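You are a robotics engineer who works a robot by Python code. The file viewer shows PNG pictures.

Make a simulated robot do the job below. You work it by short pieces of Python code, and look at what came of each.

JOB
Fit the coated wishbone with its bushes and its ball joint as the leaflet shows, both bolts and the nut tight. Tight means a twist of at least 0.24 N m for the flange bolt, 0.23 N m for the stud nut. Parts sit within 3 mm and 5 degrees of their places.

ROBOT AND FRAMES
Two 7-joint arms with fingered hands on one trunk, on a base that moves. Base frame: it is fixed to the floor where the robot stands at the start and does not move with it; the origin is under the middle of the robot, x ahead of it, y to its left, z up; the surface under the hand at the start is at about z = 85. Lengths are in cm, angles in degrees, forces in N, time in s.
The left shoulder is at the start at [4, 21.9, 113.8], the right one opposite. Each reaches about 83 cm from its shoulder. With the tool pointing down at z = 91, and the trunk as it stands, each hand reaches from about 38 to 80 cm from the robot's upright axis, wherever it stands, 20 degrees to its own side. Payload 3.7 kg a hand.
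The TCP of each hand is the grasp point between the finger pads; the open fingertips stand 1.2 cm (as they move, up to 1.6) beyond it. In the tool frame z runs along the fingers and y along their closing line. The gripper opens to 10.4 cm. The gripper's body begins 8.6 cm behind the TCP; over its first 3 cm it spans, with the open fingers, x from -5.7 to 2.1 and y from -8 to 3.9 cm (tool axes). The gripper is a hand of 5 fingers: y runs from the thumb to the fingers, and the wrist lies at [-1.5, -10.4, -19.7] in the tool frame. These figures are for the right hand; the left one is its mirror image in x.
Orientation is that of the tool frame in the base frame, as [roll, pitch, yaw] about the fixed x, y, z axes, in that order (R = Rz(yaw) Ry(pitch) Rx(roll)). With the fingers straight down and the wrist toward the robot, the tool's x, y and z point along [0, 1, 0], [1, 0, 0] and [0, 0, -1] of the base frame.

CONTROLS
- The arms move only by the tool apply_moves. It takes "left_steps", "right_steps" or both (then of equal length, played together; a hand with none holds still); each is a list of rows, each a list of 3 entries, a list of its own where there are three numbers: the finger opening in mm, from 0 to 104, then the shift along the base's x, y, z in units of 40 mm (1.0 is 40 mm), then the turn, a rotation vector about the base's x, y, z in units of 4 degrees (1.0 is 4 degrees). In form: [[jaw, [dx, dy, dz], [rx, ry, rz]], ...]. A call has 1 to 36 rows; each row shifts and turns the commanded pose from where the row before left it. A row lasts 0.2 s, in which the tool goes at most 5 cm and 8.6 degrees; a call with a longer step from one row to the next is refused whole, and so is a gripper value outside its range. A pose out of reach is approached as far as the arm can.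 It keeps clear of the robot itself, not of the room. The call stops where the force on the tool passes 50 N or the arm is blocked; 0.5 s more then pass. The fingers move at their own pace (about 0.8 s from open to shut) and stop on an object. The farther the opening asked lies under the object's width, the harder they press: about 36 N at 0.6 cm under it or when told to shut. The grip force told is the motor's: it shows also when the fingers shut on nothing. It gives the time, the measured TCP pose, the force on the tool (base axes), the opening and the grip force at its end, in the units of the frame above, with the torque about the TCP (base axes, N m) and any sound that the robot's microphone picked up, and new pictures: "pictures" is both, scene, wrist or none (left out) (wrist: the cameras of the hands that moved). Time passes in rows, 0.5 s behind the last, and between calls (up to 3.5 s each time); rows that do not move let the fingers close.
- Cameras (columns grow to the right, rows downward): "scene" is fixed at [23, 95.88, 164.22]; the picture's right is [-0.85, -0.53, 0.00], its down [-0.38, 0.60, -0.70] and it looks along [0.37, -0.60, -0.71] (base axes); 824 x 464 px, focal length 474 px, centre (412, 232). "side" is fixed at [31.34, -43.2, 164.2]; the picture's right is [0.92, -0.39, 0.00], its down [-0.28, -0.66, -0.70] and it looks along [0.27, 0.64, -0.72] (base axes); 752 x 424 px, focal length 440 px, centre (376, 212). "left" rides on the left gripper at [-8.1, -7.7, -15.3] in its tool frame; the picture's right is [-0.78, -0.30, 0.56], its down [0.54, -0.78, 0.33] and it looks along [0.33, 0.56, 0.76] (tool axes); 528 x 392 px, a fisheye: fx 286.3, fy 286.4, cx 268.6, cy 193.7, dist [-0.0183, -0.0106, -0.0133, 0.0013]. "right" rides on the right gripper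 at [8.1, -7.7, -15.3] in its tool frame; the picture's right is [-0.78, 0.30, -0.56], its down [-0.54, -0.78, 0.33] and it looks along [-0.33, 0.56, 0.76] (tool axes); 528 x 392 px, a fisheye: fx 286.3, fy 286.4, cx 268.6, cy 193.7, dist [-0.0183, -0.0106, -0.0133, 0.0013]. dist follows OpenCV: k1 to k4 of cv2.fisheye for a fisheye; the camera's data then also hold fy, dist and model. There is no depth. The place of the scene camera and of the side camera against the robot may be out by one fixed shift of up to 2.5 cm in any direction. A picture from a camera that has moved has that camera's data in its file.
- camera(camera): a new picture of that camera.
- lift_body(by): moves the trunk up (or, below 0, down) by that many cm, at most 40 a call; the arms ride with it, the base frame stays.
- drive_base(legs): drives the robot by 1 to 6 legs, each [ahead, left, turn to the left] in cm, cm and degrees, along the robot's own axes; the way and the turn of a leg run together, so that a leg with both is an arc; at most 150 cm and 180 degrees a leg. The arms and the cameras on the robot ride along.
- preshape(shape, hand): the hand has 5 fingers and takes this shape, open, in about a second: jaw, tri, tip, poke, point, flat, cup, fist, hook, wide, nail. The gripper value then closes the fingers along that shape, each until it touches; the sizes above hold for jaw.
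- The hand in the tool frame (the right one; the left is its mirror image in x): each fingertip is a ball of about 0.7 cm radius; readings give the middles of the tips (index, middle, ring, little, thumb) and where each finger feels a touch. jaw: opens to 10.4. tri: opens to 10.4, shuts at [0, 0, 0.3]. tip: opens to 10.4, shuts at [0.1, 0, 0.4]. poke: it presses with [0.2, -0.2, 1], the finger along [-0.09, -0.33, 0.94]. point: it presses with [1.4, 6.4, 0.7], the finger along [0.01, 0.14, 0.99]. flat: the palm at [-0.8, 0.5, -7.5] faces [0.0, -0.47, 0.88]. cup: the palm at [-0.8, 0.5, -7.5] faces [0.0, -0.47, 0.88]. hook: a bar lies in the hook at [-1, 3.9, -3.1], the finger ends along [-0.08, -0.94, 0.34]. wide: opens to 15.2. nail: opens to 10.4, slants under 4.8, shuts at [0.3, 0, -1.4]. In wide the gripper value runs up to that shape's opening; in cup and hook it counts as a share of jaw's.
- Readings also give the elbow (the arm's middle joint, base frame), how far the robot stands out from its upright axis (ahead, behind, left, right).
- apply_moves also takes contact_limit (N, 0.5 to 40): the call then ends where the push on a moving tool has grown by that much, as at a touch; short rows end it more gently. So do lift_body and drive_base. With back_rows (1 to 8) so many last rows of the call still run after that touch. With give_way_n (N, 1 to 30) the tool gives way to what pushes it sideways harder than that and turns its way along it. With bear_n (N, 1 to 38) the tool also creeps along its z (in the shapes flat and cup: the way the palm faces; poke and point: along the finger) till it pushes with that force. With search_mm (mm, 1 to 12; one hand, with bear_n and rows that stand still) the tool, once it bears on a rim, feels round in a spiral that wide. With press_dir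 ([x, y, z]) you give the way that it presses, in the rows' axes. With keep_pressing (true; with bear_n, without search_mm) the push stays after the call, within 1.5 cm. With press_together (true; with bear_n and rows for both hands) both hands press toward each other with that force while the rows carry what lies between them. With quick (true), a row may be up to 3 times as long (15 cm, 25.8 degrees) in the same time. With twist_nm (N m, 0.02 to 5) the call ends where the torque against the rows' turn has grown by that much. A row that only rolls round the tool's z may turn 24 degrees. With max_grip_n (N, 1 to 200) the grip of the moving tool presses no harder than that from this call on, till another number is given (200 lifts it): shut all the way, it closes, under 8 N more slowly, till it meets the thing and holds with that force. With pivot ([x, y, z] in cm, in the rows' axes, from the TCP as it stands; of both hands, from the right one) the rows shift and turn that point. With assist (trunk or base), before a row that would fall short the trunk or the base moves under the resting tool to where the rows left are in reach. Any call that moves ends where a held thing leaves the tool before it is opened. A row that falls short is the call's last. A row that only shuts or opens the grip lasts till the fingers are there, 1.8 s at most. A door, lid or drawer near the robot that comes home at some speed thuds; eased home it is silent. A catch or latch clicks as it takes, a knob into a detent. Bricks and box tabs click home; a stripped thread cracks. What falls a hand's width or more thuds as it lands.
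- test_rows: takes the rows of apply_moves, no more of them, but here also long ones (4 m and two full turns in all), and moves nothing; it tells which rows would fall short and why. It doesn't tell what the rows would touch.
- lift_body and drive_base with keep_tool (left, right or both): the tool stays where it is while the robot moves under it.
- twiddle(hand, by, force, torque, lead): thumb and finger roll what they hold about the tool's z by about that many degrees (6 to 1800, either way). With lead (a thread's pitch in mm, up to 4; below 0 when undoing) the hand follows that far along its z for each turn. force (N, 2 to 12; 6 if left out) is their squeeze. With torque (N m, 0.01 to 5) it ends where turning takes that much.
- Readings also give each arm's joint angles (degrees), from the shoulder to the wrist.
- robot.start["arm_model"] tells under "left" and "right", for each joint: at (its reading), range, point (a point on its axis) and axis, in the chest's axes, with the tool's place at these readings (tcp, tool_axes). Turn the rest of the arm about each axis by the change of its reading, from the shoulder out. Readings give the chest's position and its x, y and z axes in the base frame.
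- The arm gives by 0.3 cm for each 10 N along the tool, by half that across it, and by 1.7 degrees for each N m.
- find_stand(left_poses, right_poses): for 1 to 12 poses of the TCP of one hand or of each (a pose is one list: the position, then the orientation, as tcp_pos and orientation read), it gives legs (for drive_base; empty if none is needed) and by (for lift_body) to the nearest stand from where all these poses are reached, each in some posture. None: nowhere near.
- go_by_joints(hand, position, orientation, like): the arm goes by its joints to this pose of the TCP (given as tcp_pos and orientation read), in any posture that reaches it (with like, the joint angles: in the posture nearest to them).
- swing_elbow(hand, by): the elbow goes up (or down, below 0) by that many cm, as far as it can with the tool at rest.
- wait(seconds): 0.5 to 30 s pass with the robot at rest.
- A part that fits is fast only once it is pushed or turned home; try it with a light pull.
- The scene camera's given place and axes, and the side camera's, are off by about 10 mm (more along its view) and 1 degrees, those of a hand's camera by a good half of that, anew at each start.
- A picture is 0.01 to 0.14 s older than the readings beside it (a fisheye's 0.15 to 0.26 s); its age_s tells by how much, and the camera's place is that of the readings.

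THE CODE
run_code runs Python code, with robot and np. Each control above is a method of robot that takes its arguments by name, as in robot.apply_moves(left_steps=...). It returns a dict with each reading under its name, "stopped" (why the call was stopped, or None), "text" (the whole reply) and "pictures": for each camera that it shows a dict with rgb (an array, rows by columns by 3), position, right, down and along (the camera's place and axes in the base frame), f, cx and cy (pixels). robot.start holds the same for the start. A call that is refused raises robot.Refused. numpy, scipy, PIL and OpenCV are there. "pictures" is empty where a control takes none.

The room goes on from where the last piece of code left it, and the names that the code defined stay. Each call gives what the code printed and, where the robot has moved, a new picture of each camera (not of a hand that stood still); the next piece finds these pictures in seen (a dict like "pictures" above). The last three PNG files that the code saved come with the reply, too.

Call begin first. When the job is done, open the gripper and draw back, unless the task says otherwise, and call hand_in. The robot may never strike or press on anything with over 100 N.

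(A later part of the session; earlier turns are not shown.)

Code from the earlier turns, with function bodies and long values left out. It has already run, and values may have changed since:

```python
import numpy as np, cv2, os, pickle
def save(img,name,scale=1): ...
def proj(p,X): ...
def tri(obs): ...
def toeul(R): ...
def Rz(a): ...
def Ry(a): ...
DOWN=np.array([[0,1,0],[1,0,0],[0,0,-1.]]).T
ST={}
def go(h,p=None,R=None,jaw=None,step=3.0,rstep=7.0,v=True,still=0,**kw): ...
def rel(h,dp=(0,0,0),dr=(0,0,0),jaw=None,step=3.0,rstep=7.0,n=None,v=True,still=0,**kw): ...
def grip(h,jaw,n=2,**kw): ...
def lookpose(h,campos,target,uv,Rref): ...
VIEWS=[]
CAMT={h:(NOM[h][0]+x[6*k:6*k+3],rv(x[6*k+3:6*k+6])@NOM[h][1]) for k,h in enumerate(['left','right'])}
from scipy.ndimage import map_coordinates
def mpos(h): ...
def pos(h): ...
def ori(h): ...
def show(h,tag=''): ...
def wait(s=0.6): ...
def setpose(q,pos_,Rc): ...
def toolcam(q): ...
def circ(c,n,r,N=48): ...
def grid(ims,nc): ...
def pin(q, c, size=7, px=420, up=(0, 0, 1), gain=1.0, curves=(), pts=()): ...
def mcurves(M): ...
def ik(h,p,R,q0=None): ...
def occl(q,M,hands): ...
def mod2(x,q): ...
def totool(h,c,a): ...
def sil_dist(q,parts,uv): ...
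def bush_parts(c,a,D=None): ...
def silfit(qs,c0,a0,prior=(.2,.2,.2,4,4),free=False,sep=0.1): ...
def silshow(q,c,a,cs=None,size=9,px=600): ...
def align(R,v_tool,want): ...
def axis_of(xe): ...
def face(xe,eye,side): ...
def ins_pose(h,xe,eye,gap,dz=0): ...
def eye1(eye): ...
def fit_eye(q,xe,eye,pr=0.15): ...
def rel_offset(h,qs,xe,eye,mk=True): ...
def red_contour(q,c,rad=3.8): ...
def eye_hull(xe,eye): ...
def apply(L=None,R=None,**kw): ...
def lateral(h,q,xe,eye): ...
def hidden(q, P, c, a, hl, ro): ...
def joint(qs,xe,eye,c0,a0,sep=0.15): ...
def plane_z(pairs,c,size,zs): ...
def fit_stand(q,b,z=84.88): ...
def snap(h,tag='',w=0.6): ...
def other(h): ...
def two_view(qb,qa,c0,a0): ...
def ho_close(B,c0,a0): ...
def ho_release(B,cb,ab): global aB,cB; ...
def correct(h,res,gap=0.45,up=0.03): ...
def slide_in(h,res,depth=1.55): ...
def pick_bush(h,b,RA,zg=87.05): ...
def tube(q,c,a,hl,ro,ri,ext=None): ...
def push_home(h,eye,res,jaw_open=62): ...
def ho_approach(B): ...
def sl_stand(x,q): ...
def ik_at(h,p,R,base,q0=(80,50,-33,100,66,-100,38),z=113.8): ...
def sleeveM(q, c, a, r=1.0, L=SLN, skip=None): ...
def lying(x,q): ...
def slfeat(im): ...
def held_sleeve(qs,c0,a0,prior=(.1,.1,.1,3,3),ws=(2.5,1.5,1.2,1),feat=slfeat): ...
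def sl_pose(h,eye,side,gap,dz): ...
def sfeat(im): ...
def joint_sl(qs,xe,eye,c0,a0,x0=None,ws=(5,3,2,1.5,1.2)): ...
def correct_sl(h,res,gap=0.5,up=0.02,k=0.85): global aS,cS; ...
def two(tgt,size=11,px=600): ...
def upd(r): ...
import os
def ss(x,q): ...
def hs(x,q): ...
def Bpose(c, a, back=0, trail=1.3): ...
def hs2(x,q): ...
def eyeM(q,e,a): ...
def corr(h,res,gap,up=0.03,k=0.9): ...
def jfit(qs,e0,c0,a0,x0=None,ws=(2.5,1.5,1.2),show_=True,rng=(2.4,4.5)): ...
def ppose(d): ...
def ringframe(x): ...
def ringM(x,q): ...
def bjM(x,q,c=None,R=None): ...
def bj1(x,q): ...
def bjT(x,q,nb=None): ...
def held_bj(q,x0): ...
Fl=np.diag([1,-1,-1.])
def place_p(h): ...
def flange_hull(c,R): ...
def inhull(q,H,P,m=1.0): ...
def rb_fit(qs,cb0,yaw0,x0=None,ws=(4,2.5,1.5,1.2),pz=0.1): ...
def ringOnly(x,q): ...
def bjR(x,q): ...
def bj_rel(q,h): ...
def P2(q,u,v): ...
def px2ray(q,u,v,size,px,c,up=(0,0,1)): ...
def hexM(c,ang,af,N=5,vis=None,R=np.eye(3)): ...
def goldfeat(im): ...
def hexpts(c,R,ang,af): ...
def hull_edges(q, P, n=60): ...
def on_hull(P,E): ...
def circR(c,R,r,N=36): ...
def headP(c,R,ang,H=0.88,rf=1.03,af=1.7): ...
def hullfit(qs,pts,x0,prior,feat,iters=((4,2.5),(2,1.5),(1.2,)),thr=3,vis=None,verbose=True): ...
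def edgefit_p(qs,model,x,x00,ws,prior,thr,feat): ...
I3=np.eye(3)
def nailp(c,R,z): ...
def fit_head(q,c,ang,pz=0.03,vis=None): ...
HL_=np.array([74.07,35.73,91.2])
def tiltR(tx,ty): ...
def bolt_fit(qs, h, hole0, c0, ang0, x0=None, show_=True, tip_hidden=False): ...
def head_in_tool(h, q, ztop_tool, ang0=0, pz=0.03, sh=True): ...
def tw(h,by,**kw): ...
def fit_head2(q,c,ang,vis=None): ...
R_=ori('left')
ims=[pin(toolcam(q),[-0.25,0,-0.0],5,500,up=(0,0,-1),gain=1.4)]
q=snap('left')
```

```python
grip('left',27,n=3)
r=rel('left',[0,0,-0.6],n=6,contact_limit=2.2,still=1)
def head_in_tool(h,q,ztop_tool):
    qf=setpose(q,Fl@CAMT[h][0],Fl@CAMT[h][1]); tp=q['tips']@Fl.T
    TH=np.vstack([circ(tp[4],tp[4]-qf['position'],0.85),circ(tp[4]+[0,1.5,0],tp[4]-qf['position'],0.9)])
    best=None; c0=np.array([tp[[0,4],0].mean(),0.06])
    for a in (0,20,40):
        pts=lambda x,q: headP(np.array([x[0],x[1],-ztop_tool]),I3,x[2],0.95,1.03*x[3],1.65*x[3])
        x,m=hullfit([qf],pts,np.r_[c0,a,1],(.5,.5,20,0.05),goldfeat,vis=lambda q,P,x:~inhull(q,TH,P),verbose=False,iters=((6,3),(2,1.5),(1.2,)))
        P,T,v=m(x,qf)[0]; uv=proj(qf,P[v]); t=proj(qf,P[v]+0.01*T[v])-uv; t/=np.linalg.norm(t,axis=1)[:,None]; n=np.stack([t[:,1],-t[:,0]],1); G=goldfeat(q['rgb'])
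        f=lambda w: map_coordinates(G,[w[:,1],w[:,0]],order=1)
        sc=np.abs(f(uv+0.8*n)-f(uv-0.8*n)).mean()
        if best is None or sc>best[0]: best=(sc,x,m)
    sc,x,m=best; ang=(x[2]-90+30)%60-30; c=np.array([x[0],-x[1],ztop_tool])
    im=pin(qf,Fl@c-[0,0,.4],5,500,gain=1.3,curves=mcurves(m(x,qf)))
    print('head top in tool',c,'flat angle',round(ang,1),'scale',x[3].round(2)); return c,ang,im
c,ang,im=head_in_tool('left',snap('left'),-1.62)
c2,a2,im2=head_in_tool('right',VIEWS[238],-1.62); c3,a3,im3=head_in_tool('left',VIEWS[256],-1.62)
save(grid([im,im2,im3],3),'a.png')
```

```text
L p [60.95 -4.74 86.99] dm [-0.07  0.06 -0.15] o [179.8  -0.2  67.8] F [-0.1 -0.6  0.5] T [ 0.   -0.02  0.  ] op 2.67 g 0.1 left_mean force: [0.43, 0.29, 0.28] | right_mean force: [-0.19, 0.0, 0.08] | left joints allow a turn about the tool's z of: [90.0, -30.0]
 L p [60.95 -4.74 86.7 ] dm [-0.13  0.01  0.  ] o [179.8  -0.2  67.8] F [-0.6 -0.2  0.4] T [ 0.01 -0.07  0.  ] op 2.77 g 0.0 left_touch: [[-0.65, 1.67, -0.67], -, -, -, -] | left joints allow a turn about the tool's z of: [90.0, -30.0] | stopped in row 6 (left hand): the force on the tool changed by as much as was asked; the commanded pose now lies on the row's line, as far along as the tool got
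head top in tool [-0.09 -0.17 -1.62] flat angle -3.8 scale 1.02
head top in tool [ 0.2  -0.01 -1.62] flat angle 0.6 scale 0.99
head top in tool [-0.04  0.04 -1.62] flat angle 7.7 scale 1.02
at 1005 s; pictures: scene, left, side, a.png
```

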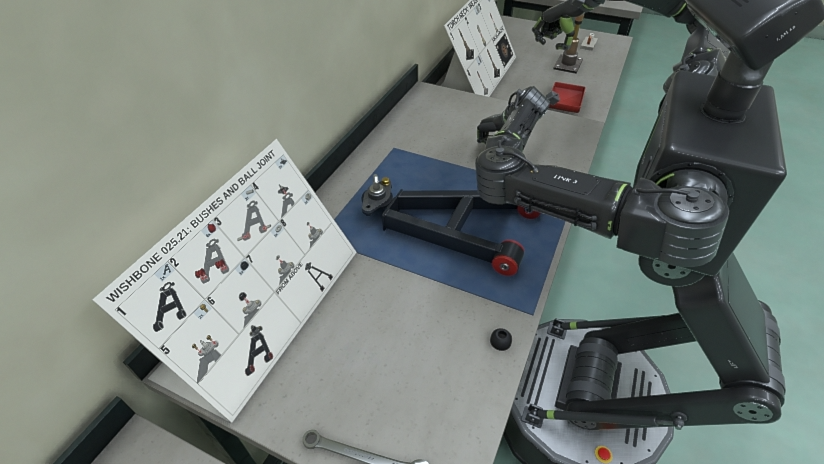

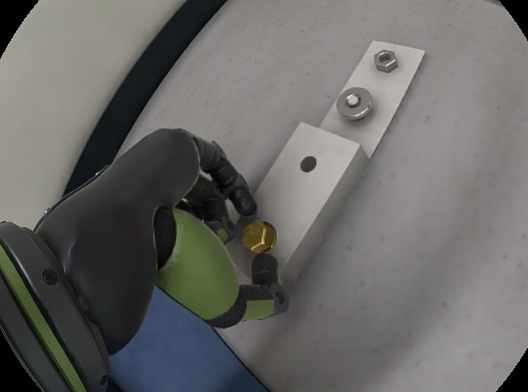

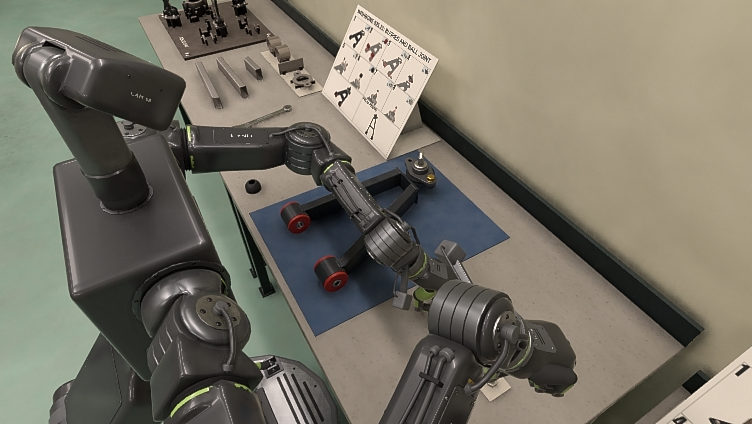

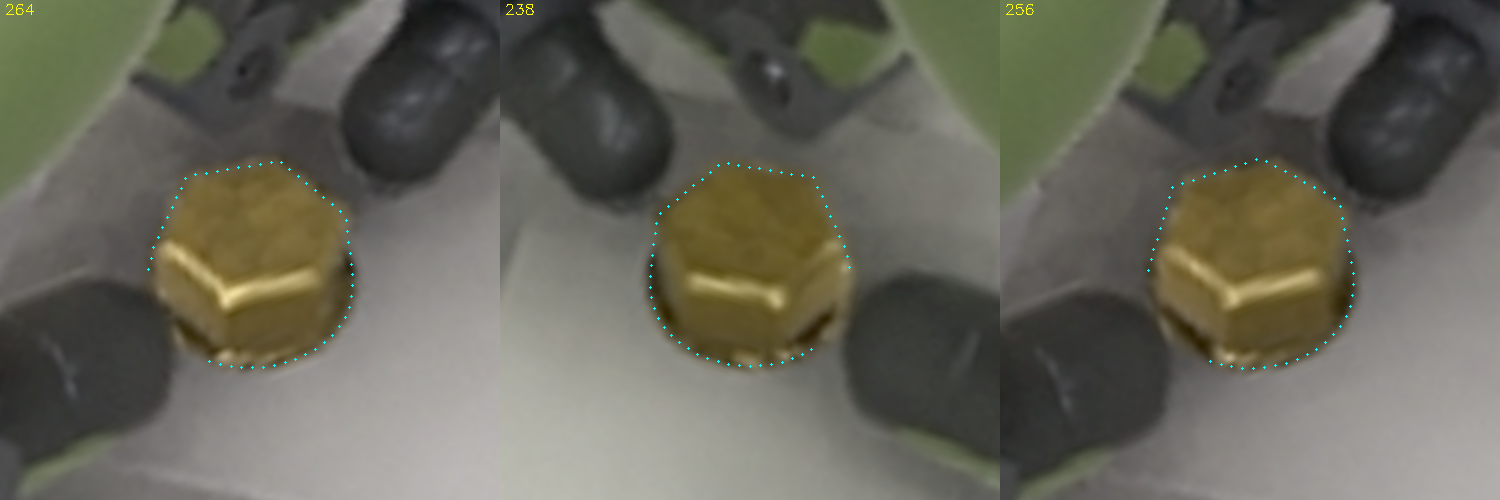

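```python
R_=ori('left')
rel('left',[0,0,0.2],n=1,v=False); rel('left',R_@np.array([0.16,-0.08,0]),n=1,v=False); rel('left',[0,0,-0.2],n=2,v=False)
c,ang,im=head_in_tool('left',snap('left'),-1.62)
pcmd=pos('left').copy(); Rcmd=ori('left').copy()
r=rel('left',jaw=0,n=4,max_grip_n=5,bear_n=2.5); print(ST['left_fingertips'])
wait(1); show('left')
```

```text
head top in tool [-0.22 -0.14 -1.62] flat angle 2.3 scale 1.02
 L p [61.05 -4.65 86.85] dm [0. 0. 0.] o [179.7  -0.2  67.8] F [1.4 1.4 3.2] T [-0.01 -0.01  0.01] op 1.41 g 4.9 left_mean force: [1.01, 0.96, 3.27] | left_touch: [[-0.4, 0.97, -0.66], -, -, -, [-0.31, -1.13, -0.88]] | right_mean force: [0.04, -0.1, -0.14] | left joints allow a turn about the tool's z of: [90.0, -30.0]
[[-0.33, 1.44, -1.26], [0.82, -0.3, -5.53], [2.45, -0.72, -6.2], [3.56, -0.81, -6.78], [-0.25, -1.67, -1.51]]
 L p [61.05 -4.65 86.85] dm [ 0.   -0.01  0.  ] o [179.7  -0.2  67.8] F [0.7 1.6 3.1] T [-0.03 -0.02  0.02] op 1.41 g 4.5 left_mean force: [0.78, 1.8, 3.48] | left_touch: [[-0.48, 0.98, -0.71], -, -, -, [-0.3, -1.07, -0.77]] | right_mean force: [0.12, -0.02, -0.09]
at 1010 s; pictures: scene, left, side
```

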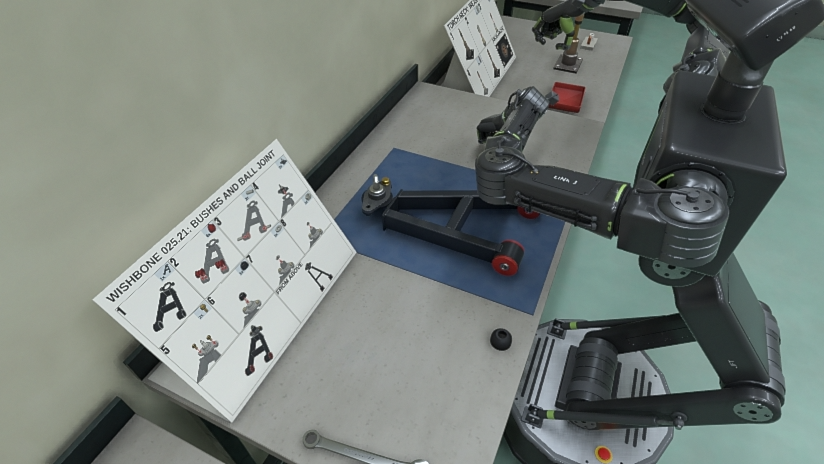

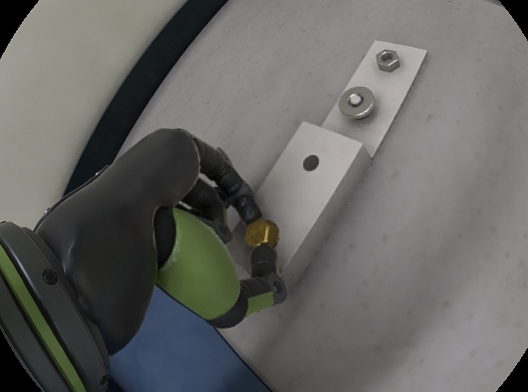

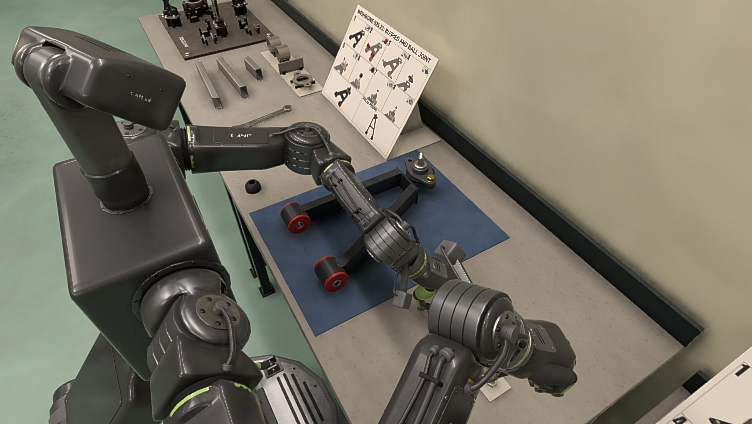

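```python
def mf(h): return np.array(ST[h+'_mean force'])
rel('left',[0,0,0.3],n=2,still=4)
f=mf('left')
if np.linalg.norm(f[:2])>0.6: rel('left',[f[0]*0.06,f[1]*0.06,0],n=1,still=4)
rel('left',[0,0,3.2],n=8,still=2)
ims=[]
for k in range(3):
    if k: wait(2.0); show('left')
    q=snap('left'); qt=toolcam(q)
    ims.append(pin(qt,[-0.25,0,-0.5],5,500,up=(0,0,-1),gain=1.4))
    G=goldfeat(q['rgb'])[205:270,235:305]; w=np.clip(G-40,0,30); yy,xx_=np.mgrid[:G.shape[0],:G.shape[1]]; print((w*xx_).sum()/w.sum(),(w*yy).sum()/w.sum())
save(grid(ims,3),'a.png')
```

```text
L p [61.02 -4.62 87.06] dm [-0.04  0.04 -0.09] o [179.8  -0.1  67.8] F [-0.7 -0.9  0.3] T [ 0.   -0.01 -0.02] op 1.31 g 5.1 left_mean force: [0.11, 0.44, -0.3] | left_touch: [[-0.24, 0.92, -0.84], -, -, -, [-0.26, -1.18, -0.8]] | right_mean force: [-0.18, -0.02, -0.16] | left joints allow a turn about the tool's z of: [90.0, -30.0]
 L p [60.99 -4.63 90.21] dm [-0.04 -0.02 -0.11] o [179.8  -0.1  67.8] F [-1.3 -0.5  0.1] T [ 0.   -0.04  0.  ] op 1.28 g 4.7 left_mean force: [-0.26, 0.08, -0.57] | left_touch: [[-0.4, 0.9, -0.68], -, -, -, [-0.31, -1.09, -0.96]] | right_mean force: [0.48, 0.08, -0.24] | left joints allow a turn about the tool's z of: [90.0, -30.0]
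31.23585959079621 29.952446775291452
 L p [60.99 -4.63 90.21] dm [-0.04 -0.02 -0.13] o [179.8  -0.1  67.8] F [ 0.3 -0.2  0. ] T [-0.01  0.01  0.02] op 1.28 g 5.2 left_mean force: [0.22, -0.06, -0.11] | left_touch: [[-0.34, 0.88, -0.76], -, -, -, [-0.36, -1.08, -0.97]] | right_mean force: [-0.18, 0.09, 0.1]
31.24382458316604 29.98589022306588
 L p [60.99 -4.63 90.21] dm [-0.04 -0.02 -0.13] o [179.8  -0.1  67.8] F [ 0.2 -1.  -0.8] T [-0.03 -0.02 -0.01] op 1.28 g 5.1 left_mean force: [-0.16, -0.08, -0.36] | left_touch: [[-0.37, 0.9, -0.69], -, -, -, [-0.34, -1.09, -0.87]] | right_mean force: [-0.21, -0.05, 0.09]
31.24458455664379 29.95119973311267
at 1019 s; pictures: scene, left, side, a.png
```

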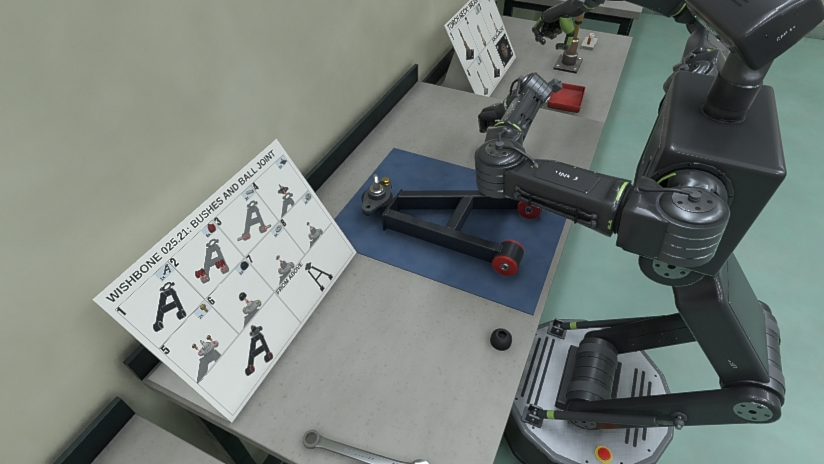

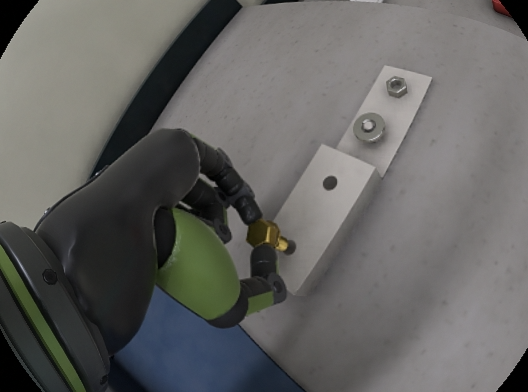

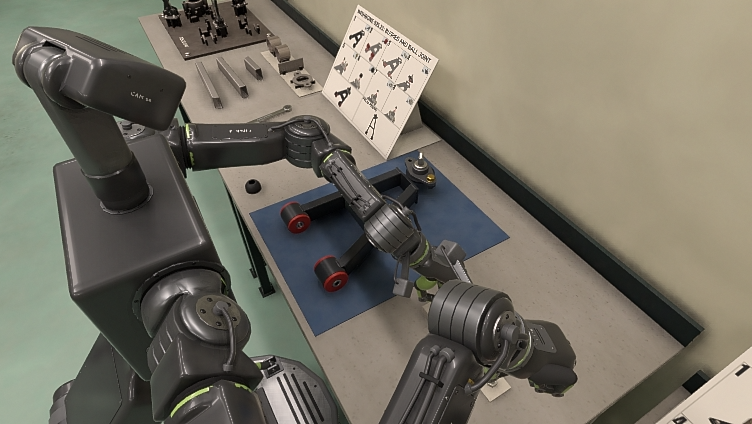

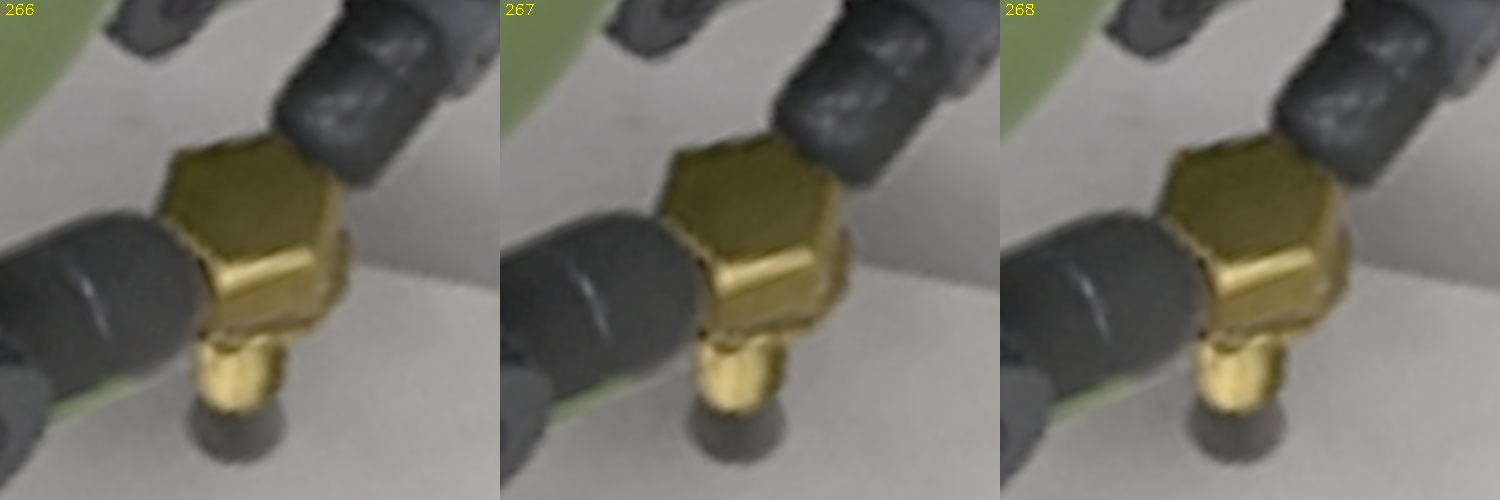

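```python
def leafM(x,q):
    a=np.array([x[0],x[1],85.0]); b=np.array([x[2],x[3],113.]); t=np.linspace(0.02,x[4] if False else 0.5,30)[:,None]
    P=a+(b-a)*t; T=np.tile((b-a)/np.linalg.norm(b-a),(30,1))
    d=np.array([-0.125,0.992,0]); P2=a+d*np.linspace(0.3,3,8)[:,None]
    return [(P,T,np.ones(30,bool)),(P2,np.tile(d,(8,1)),np.ones(8,bool))]
x0=[71.4,42,85,45]
qs=[VIEWS[i] for i in (243,253,225,196,197,194)]
ims=[]
for q in qs:
    im=cv2.resize(q['rgb'],None,fx=1.4,fy=1.4)
    for u in proj(q,np.vstack(mcurves(leafM(x0,q)))): cv2.circle(im,(int(u[0]*1.4),int(u[1]*1.4)),1,(0,255,255),-1)
    ims.append(im)
save(grid(ims,3),'a.png')
```

```text
at 1019 s; pictures: none, as the robot has not moved
```

View a.png

```text
The path a.png is not an absolute path, it should start with `/`. Maybe you meant /a.png?
```

```python
print(os.getcwd()); save(grid([i[:400,:500] for i in ims],3),'b.png')
```

```text
/workdir/runs/start0
at 1019 s; pictures: b.png
```

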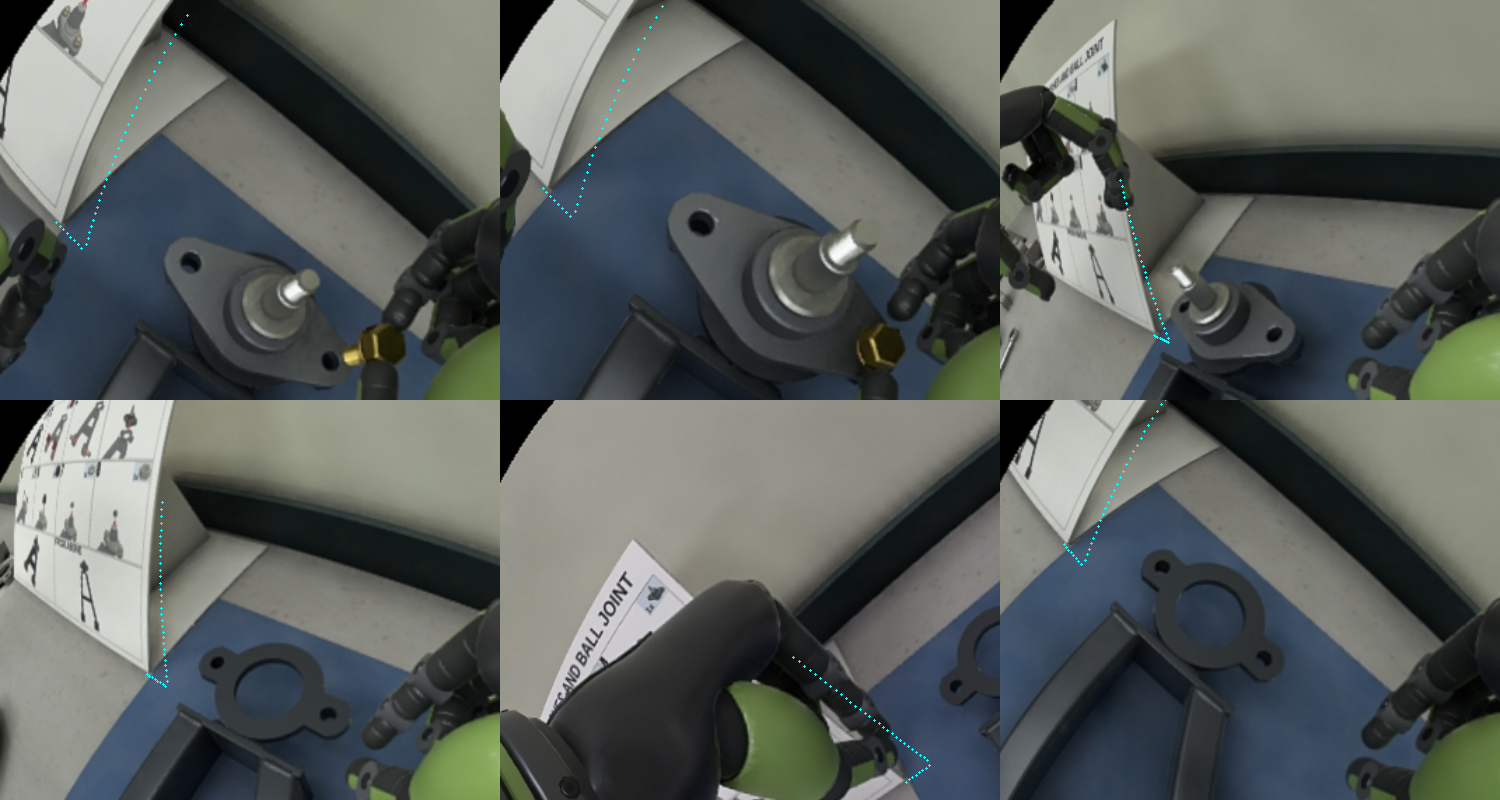

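```python
print(tri([(VIEWS[i],np.array(u)/1.4) for i,u in ((243,(63,221)),(253,(48,184)),(196,(149,272)),(194,(68,141)),(225,(157,335)))]))
RI=Rz(-8)@DOWN
rel('left',[0,0,9],step=1.5,v=False)
go('left',[66,30,101],RI,step=2,rstep=4)
go('left',HL_+[0,0,9]-RI@[-0.3,-0.08,0],RI,step=1.5,v=False)
go('left',HL_+[0,0,4.0]-RI@[-0.3,-0.08,0],RI,step=1.2,contact_limit=3,still=1)
pO,RO=lookpose('right',[51,30,98],HL_+[0,0,1],(110,180),Ry(-60)@DOWN); print(pO,toeul(RO),ik('right',pO,RO),{nm:(pO+RO@np.array(v)).round(1).tolist() for nm,v in dict(wrist=[-1.5,-10.4,-19.7],little=[-5.8,2,-4],th=[0,-2,0],th2=[1,-7,-8]).items()})
print(ST['left_elbow'], pos('left')+RI@CAMT['left'][0], pos('left')+RI@[1.5,-10.4,-19.7])
ql=snap('left'); save(pin(ql,HL_+[0,0,2.5],9,600,gain=1.3),'a.png')
```

```text
(array([71.37, 44.9 , 85.02]), [1.6, 1.0, 1.0, 1.4, 1.6])
 L p [ 65.99  30.06 101.02] dm [-0.05  0.22  0.08] o [180.  -0.  82.] F [-0.1  0.  -0.1] T [-0.01 -0.02 -0.01] op 1.27 g 5.3 left_touch: [[-0.4, 0.86, -0.68], -, -, -, [-0.45, -1.1, -0.86]] | left joints allow a turn about the tool's z of: [130.0, -150.0]
 L p [74.17 36.04 95.18] dm [-0.08  0.12 -0.08] o [180.  -0.  82.] F [0.3 0.  0.6] T [-0.02 -0.02 -0.01] op 1.27 g 5.5 left_touch: [[-0.4, 0.89, -0.74], -, -, -, [-0.39, -1.08, -0.91]] | left joints allow a turn about the tool's z of: [70.0, -110.0]
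[67.85 23.6  95.56] [124.33  -0.44  95.26] (array([ 55.9,   8.5, -84. , 100.5, -35.9, -90.7,  84.2]), 0.0) {'wrist': [45.9, 20.1, 98.1], 'little': [66.2, 17.6, 99.4], 'th': [66.7, 23.5, 93.9], 'th2': [57.2, 23.6, 94.3]}
[38.85, 54.32, 113.17] [ 65.2   29.47 110.26] [ 64.08  38.97 114.88]
at 1030 s; pictures: scene, left, side, a.png
```

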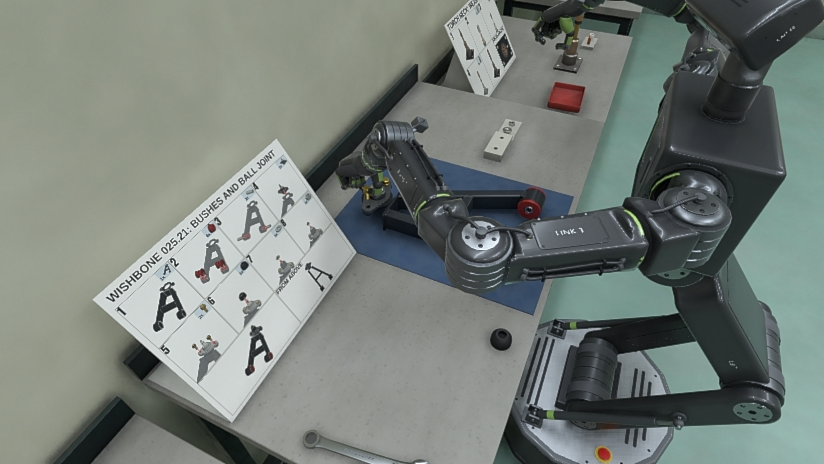

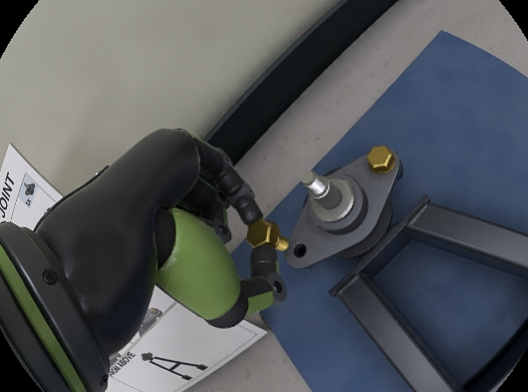

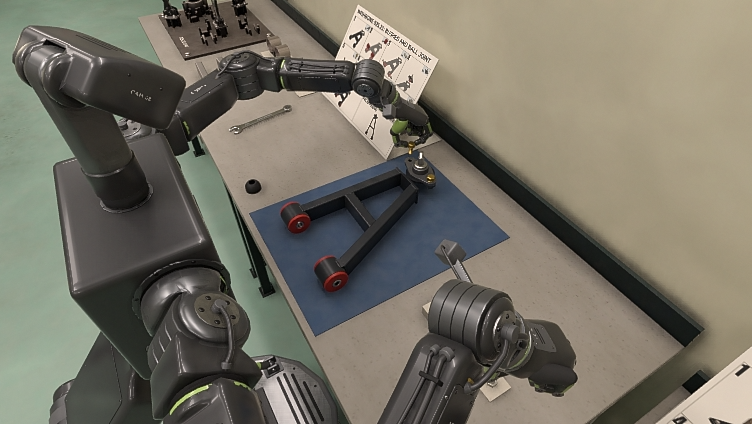

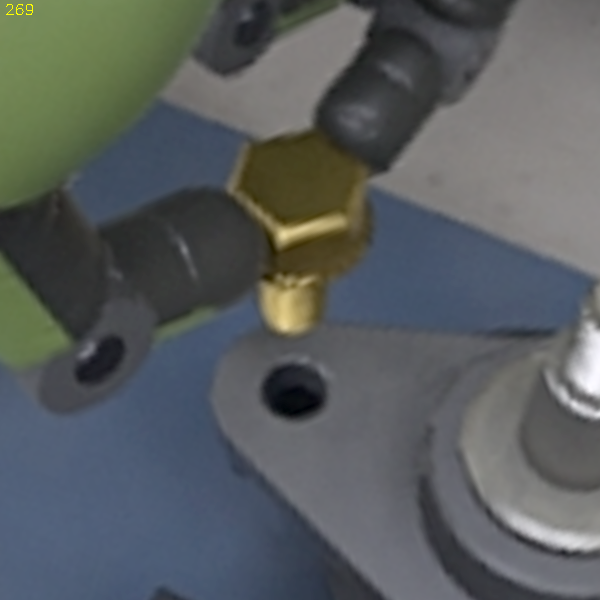

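```python
grip('right',0,n=2,max_grip_n=3,v=False)
pO,RO=lookpose('right',[50,28.5,98],HL_+[0,0,1],(105,180),Ry(-60)@DOWN)
go('right',[62,-6,106],Rz(0)@DOWN,v=False)
go('right',[64,10,103],RO)
go('right',pO+[-1,-4,3],RO,step=2,v=False)
go('right',pO,RO,step=1.2,contact_limit=4); print(ST['right_elbow'],ST['right_joint angles'])
rel('left',[0,0,-1.9],n=5,still=1,contact_limit=2,max_grip_n=5)
ql=snap('left'); qr=snap('right'); cc=HL_+[0,0,0.7]
save(grid([pin(q,cc,5,700,gain=1.3) for q in (ql,qr)],2),'a.png')
```

```text
R p [ 64.02  10.   103.06] dm [0.03 0.   0.13] o [123.2  -0.9  97.2] F [-0.7  0.2  0.4] T [ 0.    0.   -0.04] op 0.0 g 3.0 left_touch: [[-0.39, 0.83, -0.68], -, -, -, [-0.44, -1.11, -0.87]] | right joints allow a turn about the tool's z of: [80.0, -120.0]
 R p [67.08 22.66 95.8 ] dm [-0.01  0.04 -0.11] o [123.1  -0.9  97.1] F [0.7 0.2 0. ] T [ 0.01 -0.04  0.01] op 0.0 g 3.2 left_touch: [[-0.49, 0.97, -0.77], -, -, -, [-0.49, -1.12, -0.88]] | right joints allow a turn about the tool's z of: [70.0, -120.0]
[49.13, -10.88, 99.09] [62.6, 12.0, -92.2, 105.4, -31.9, -94.5, 90.9]
 L p [74.19 36.04 93.3 ] dm [0.07 0.01 0.07] o [179.9  -0.   82. ] F [-0.1 -0.3 -0.3] T [-0.02 -0.03 -0.01] op 1.27 g 5.1 left_touch: [[-0.42, 0.9, -0.6], -, -, -, [-0.4, -1.08, -0.91]] | left joints allow a turn about the tool's z of: [70.0, -110.0]
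at 1045 s; pictures: scene, right, left, side, a.png
```

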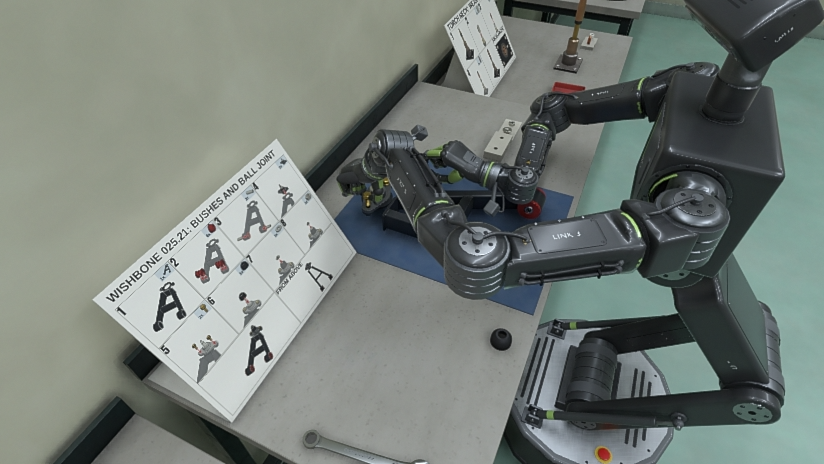

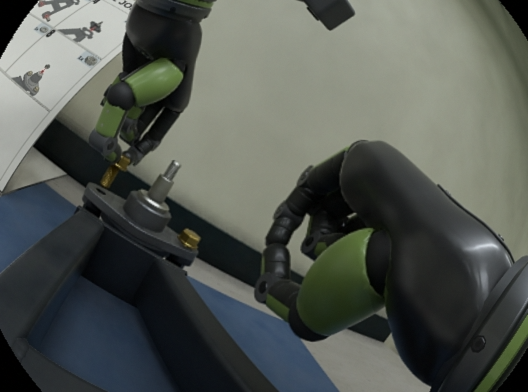

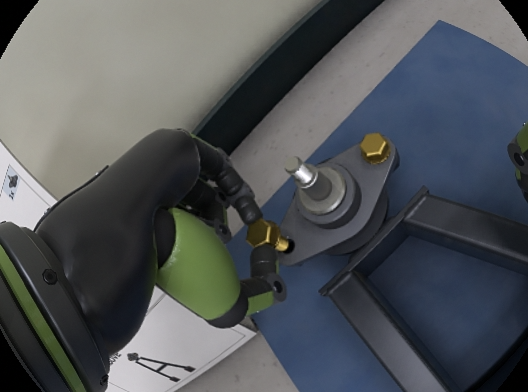

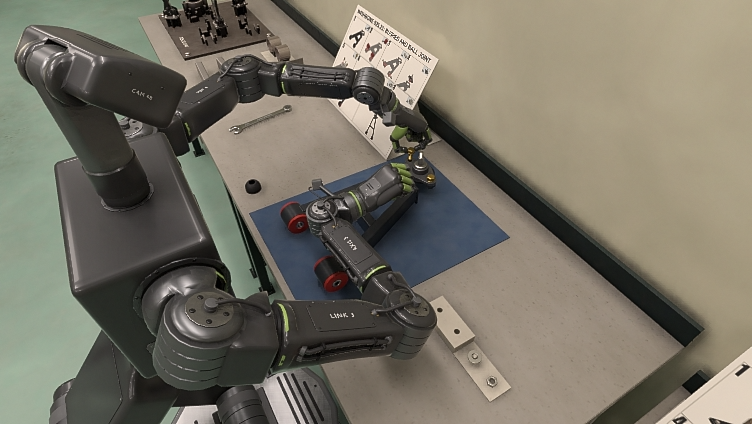

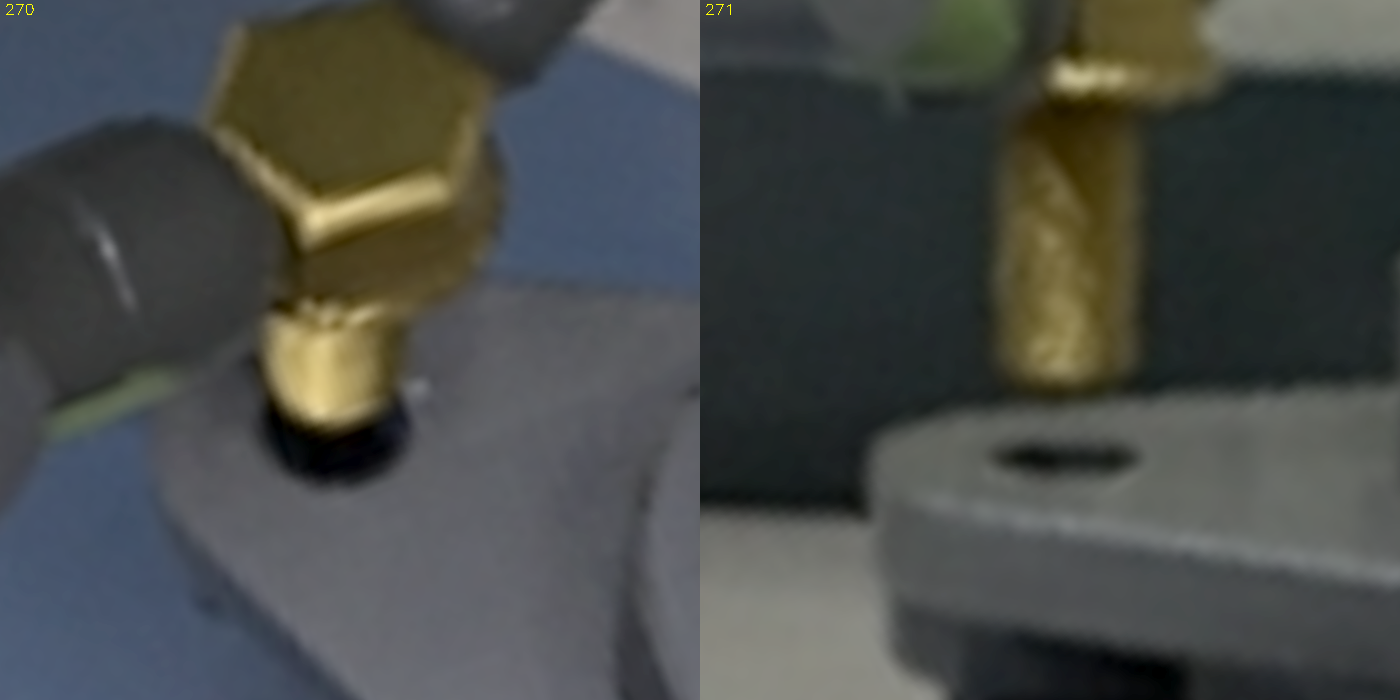

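```python
z0=pos('left')[2]
r=rel('left',[0.01,-0.02,-2.2],n=18,contact_limit=1.8,still=1)
print('sunk',z0-mpos('left')[2])
ql=snap('left'); qr=snap('right')
save(grid([pin(q,cc,6,700,gain=1.3) for q in (ql,qr)],2),'a.png')
```

```text
L p [74.2  36.02 91.21] dm [ 0.03  0.03 -0.  ] o [179.9  -0.   82. ] F [ 3.5 -0.6 -2. ] T [ 0.03  0.03 -0.02] op 1.32 g 5.3 left_touch: [[-0.13, 0.89, -0.64], -, -, -, [-0.23, -1.07, -0.93]] | left joints allow a turn about the tool's z of: [70.0, -110.0] | stopped in row 17 (left hand): the force on the tool changed by as much as was asked; the commanded pose now lies on the row's line, as far along as the tool got
sunk 2.0877777777778164
at 1050 s; pictures: scene, left, side, a.png
```

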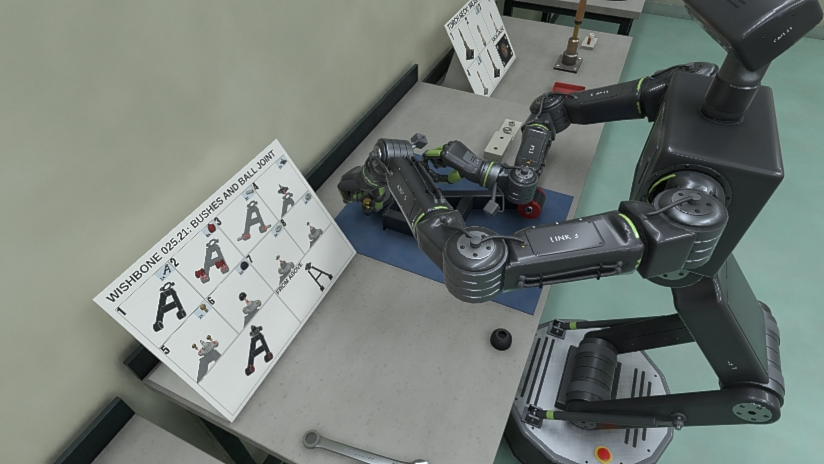

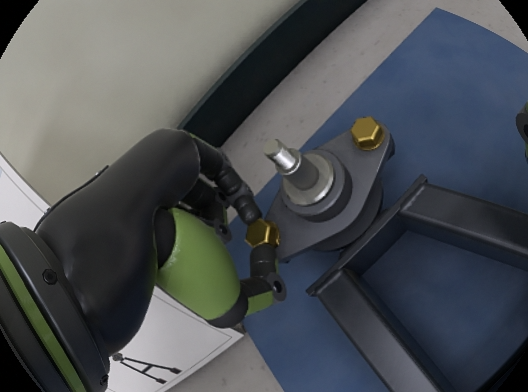

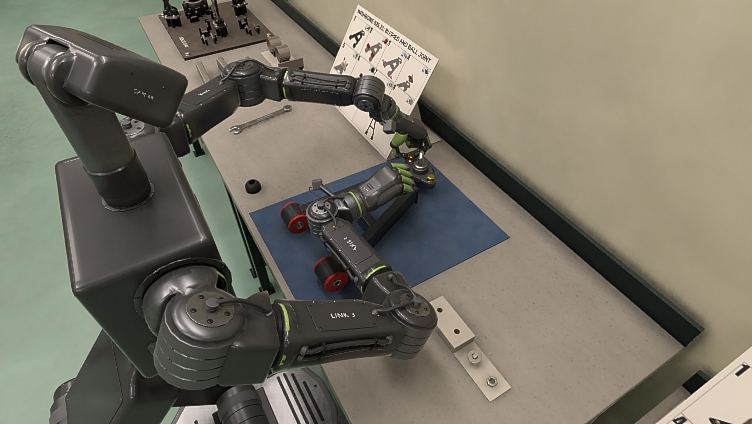

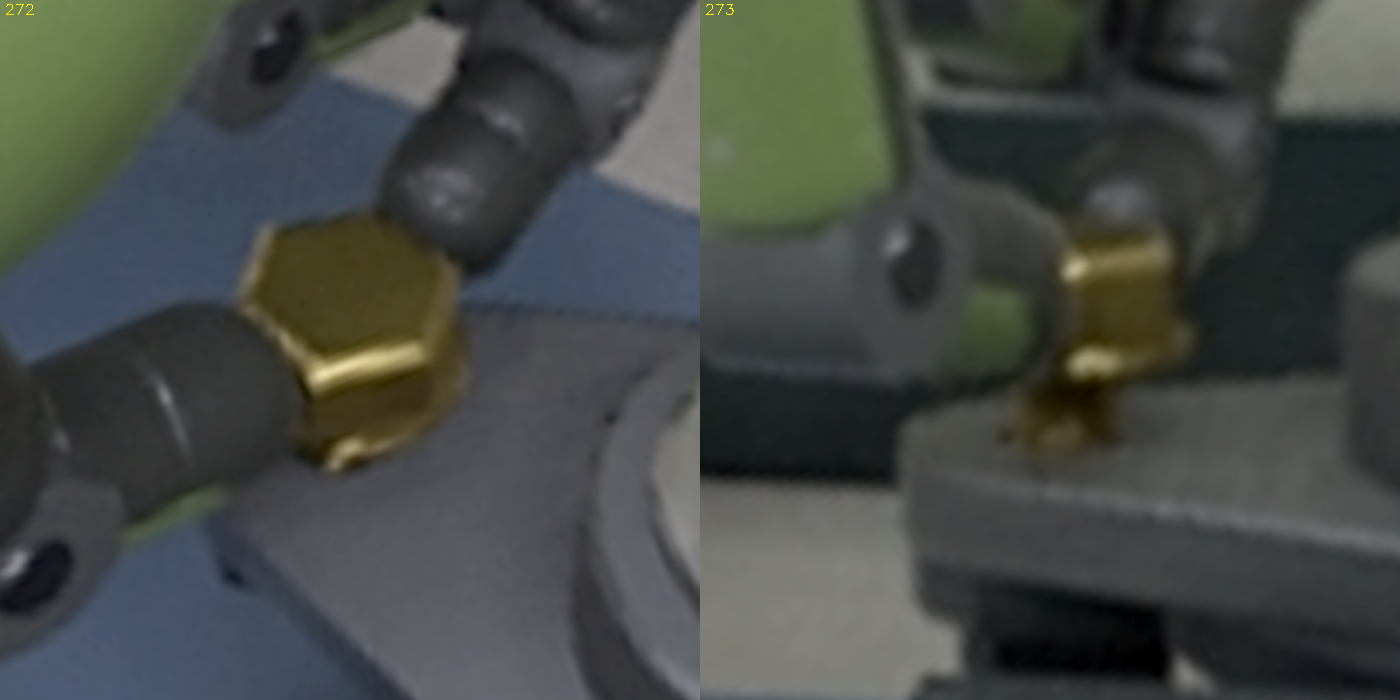

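```python
grip('left',26,n=3)
ql=snap('left'); qr=snap('right'); print(ST['left_fingertips'])
c,ang,im=head_in_tool('left',ql,-1.58)
save(grid([im,pin(qr,cc,5,500,gain=1.3)],2),'a.png')
c_,a_,im_=head_in_tool('right',VIEWS[249],-1.36); c_,a_,im_=head_in_tool('right',VIEWS[251],-1.55);c_,a_,im_=head_in_tool('right',VIEWS[253],-1.35)
```

```text
L p [74.2  36.02 91.21] dm [0.   0.01 0.02] o [179.9  -0.   82. ] F [ 1.1 -0.1  0.4] T [ 0.04 -0.02  0.01] op 2.68 g 0.1 left_mean force: [0.78, 0.26, -0.28] | right_mean force: [-0.25, 0.04, 0.06] | left joints allow a turn about the tool's z of: [70.0, -110.0]
[[-0.24, 1.97, -1.44], [0.78, -0.27, -4.7], [2.53, -0.7, -5.64], [3.65, -0.85, -6.07], [-0.16, -2.09, -1.46]]
head top in tool [-0.32 -0.2  -1.58] flat angle -1.4 scale 1.03
head top in tool [ 0.13 -0.15 -1.36] flat angle -1.1 scale 1.02
head top in tool [ 0.3  -0.18 -1.55] flat angle 28.4 scale 1.02
head top in tool [ 0.27 -0.16 -1.35] flat angle 14.8 scale 1.02
at 1053 s; pictures: scene, left, side, a.png
```

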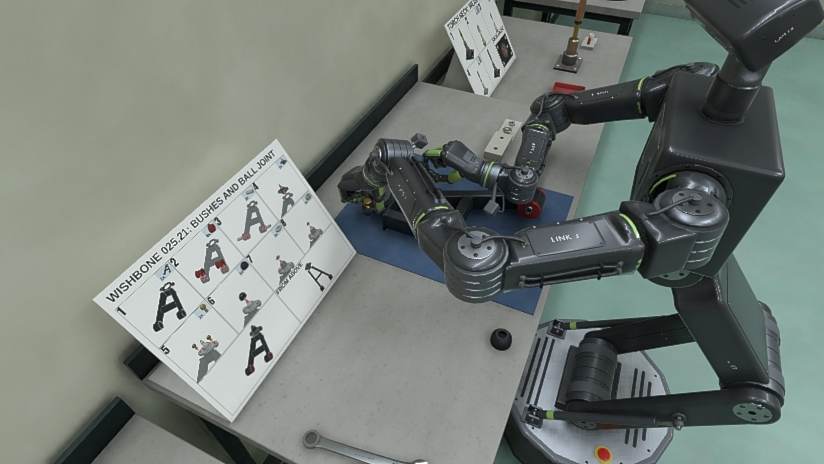

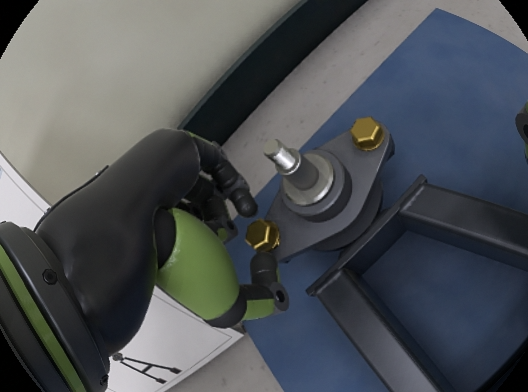

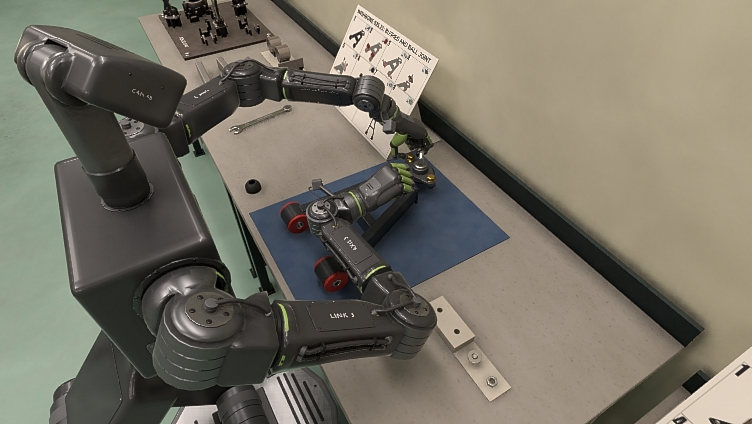

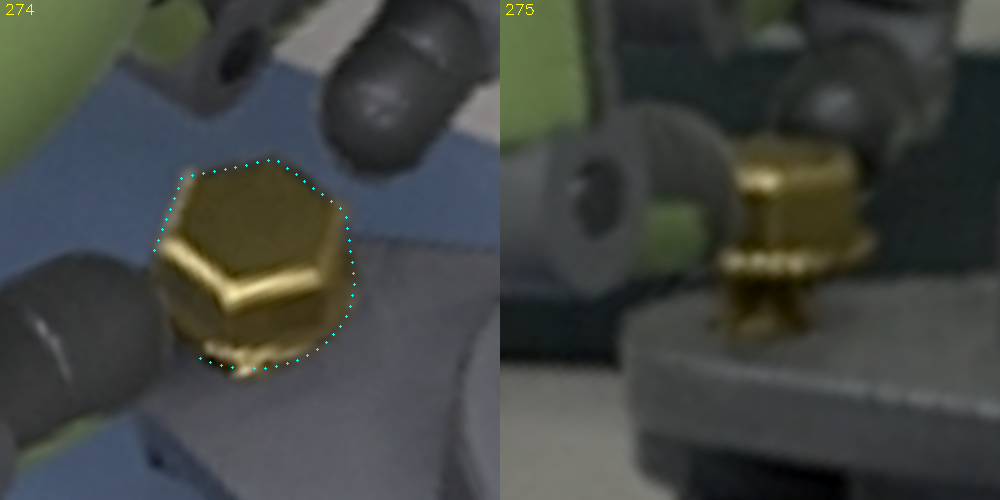

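```python
t0=ST['time_s']; print(mpos('left'))
r=tw('left',720,force=6,lead=2.0,torque=0.08)
print(ST['time_s']-t0,ST['left_fingertips'])
ql=snap('left'); qr=snap('right')
save(grid([pin(q,cc,6,700,gain=1.3) for q in (ql,qr)],2),'a.png')
```

```text
[74.2  36.03 91.24]
 L p [74.26 36.06 90.98] dm [0. 0. 0.] o [179.7   0.   82. ] F [-0.4 -0.4  0.1] T [0.02 0.01 0.01] op 2.01 g 0.1 left_mean force: [1.05, 0.23, 0.72] | right_mean force: [-0.04, 0.03, 0.07] | fingers rolled: 720.0 | strokes: 22
46.0 [[-0.28, 1.8, -1.36], [0.8, -0.28, -4.99], [2.44, -0.58, -5.63], [3.56, -0.7, -6.28], [-0.44, -1.79, -1.54]]
at 1100 s; pictures: scene, left, side, a.png
```

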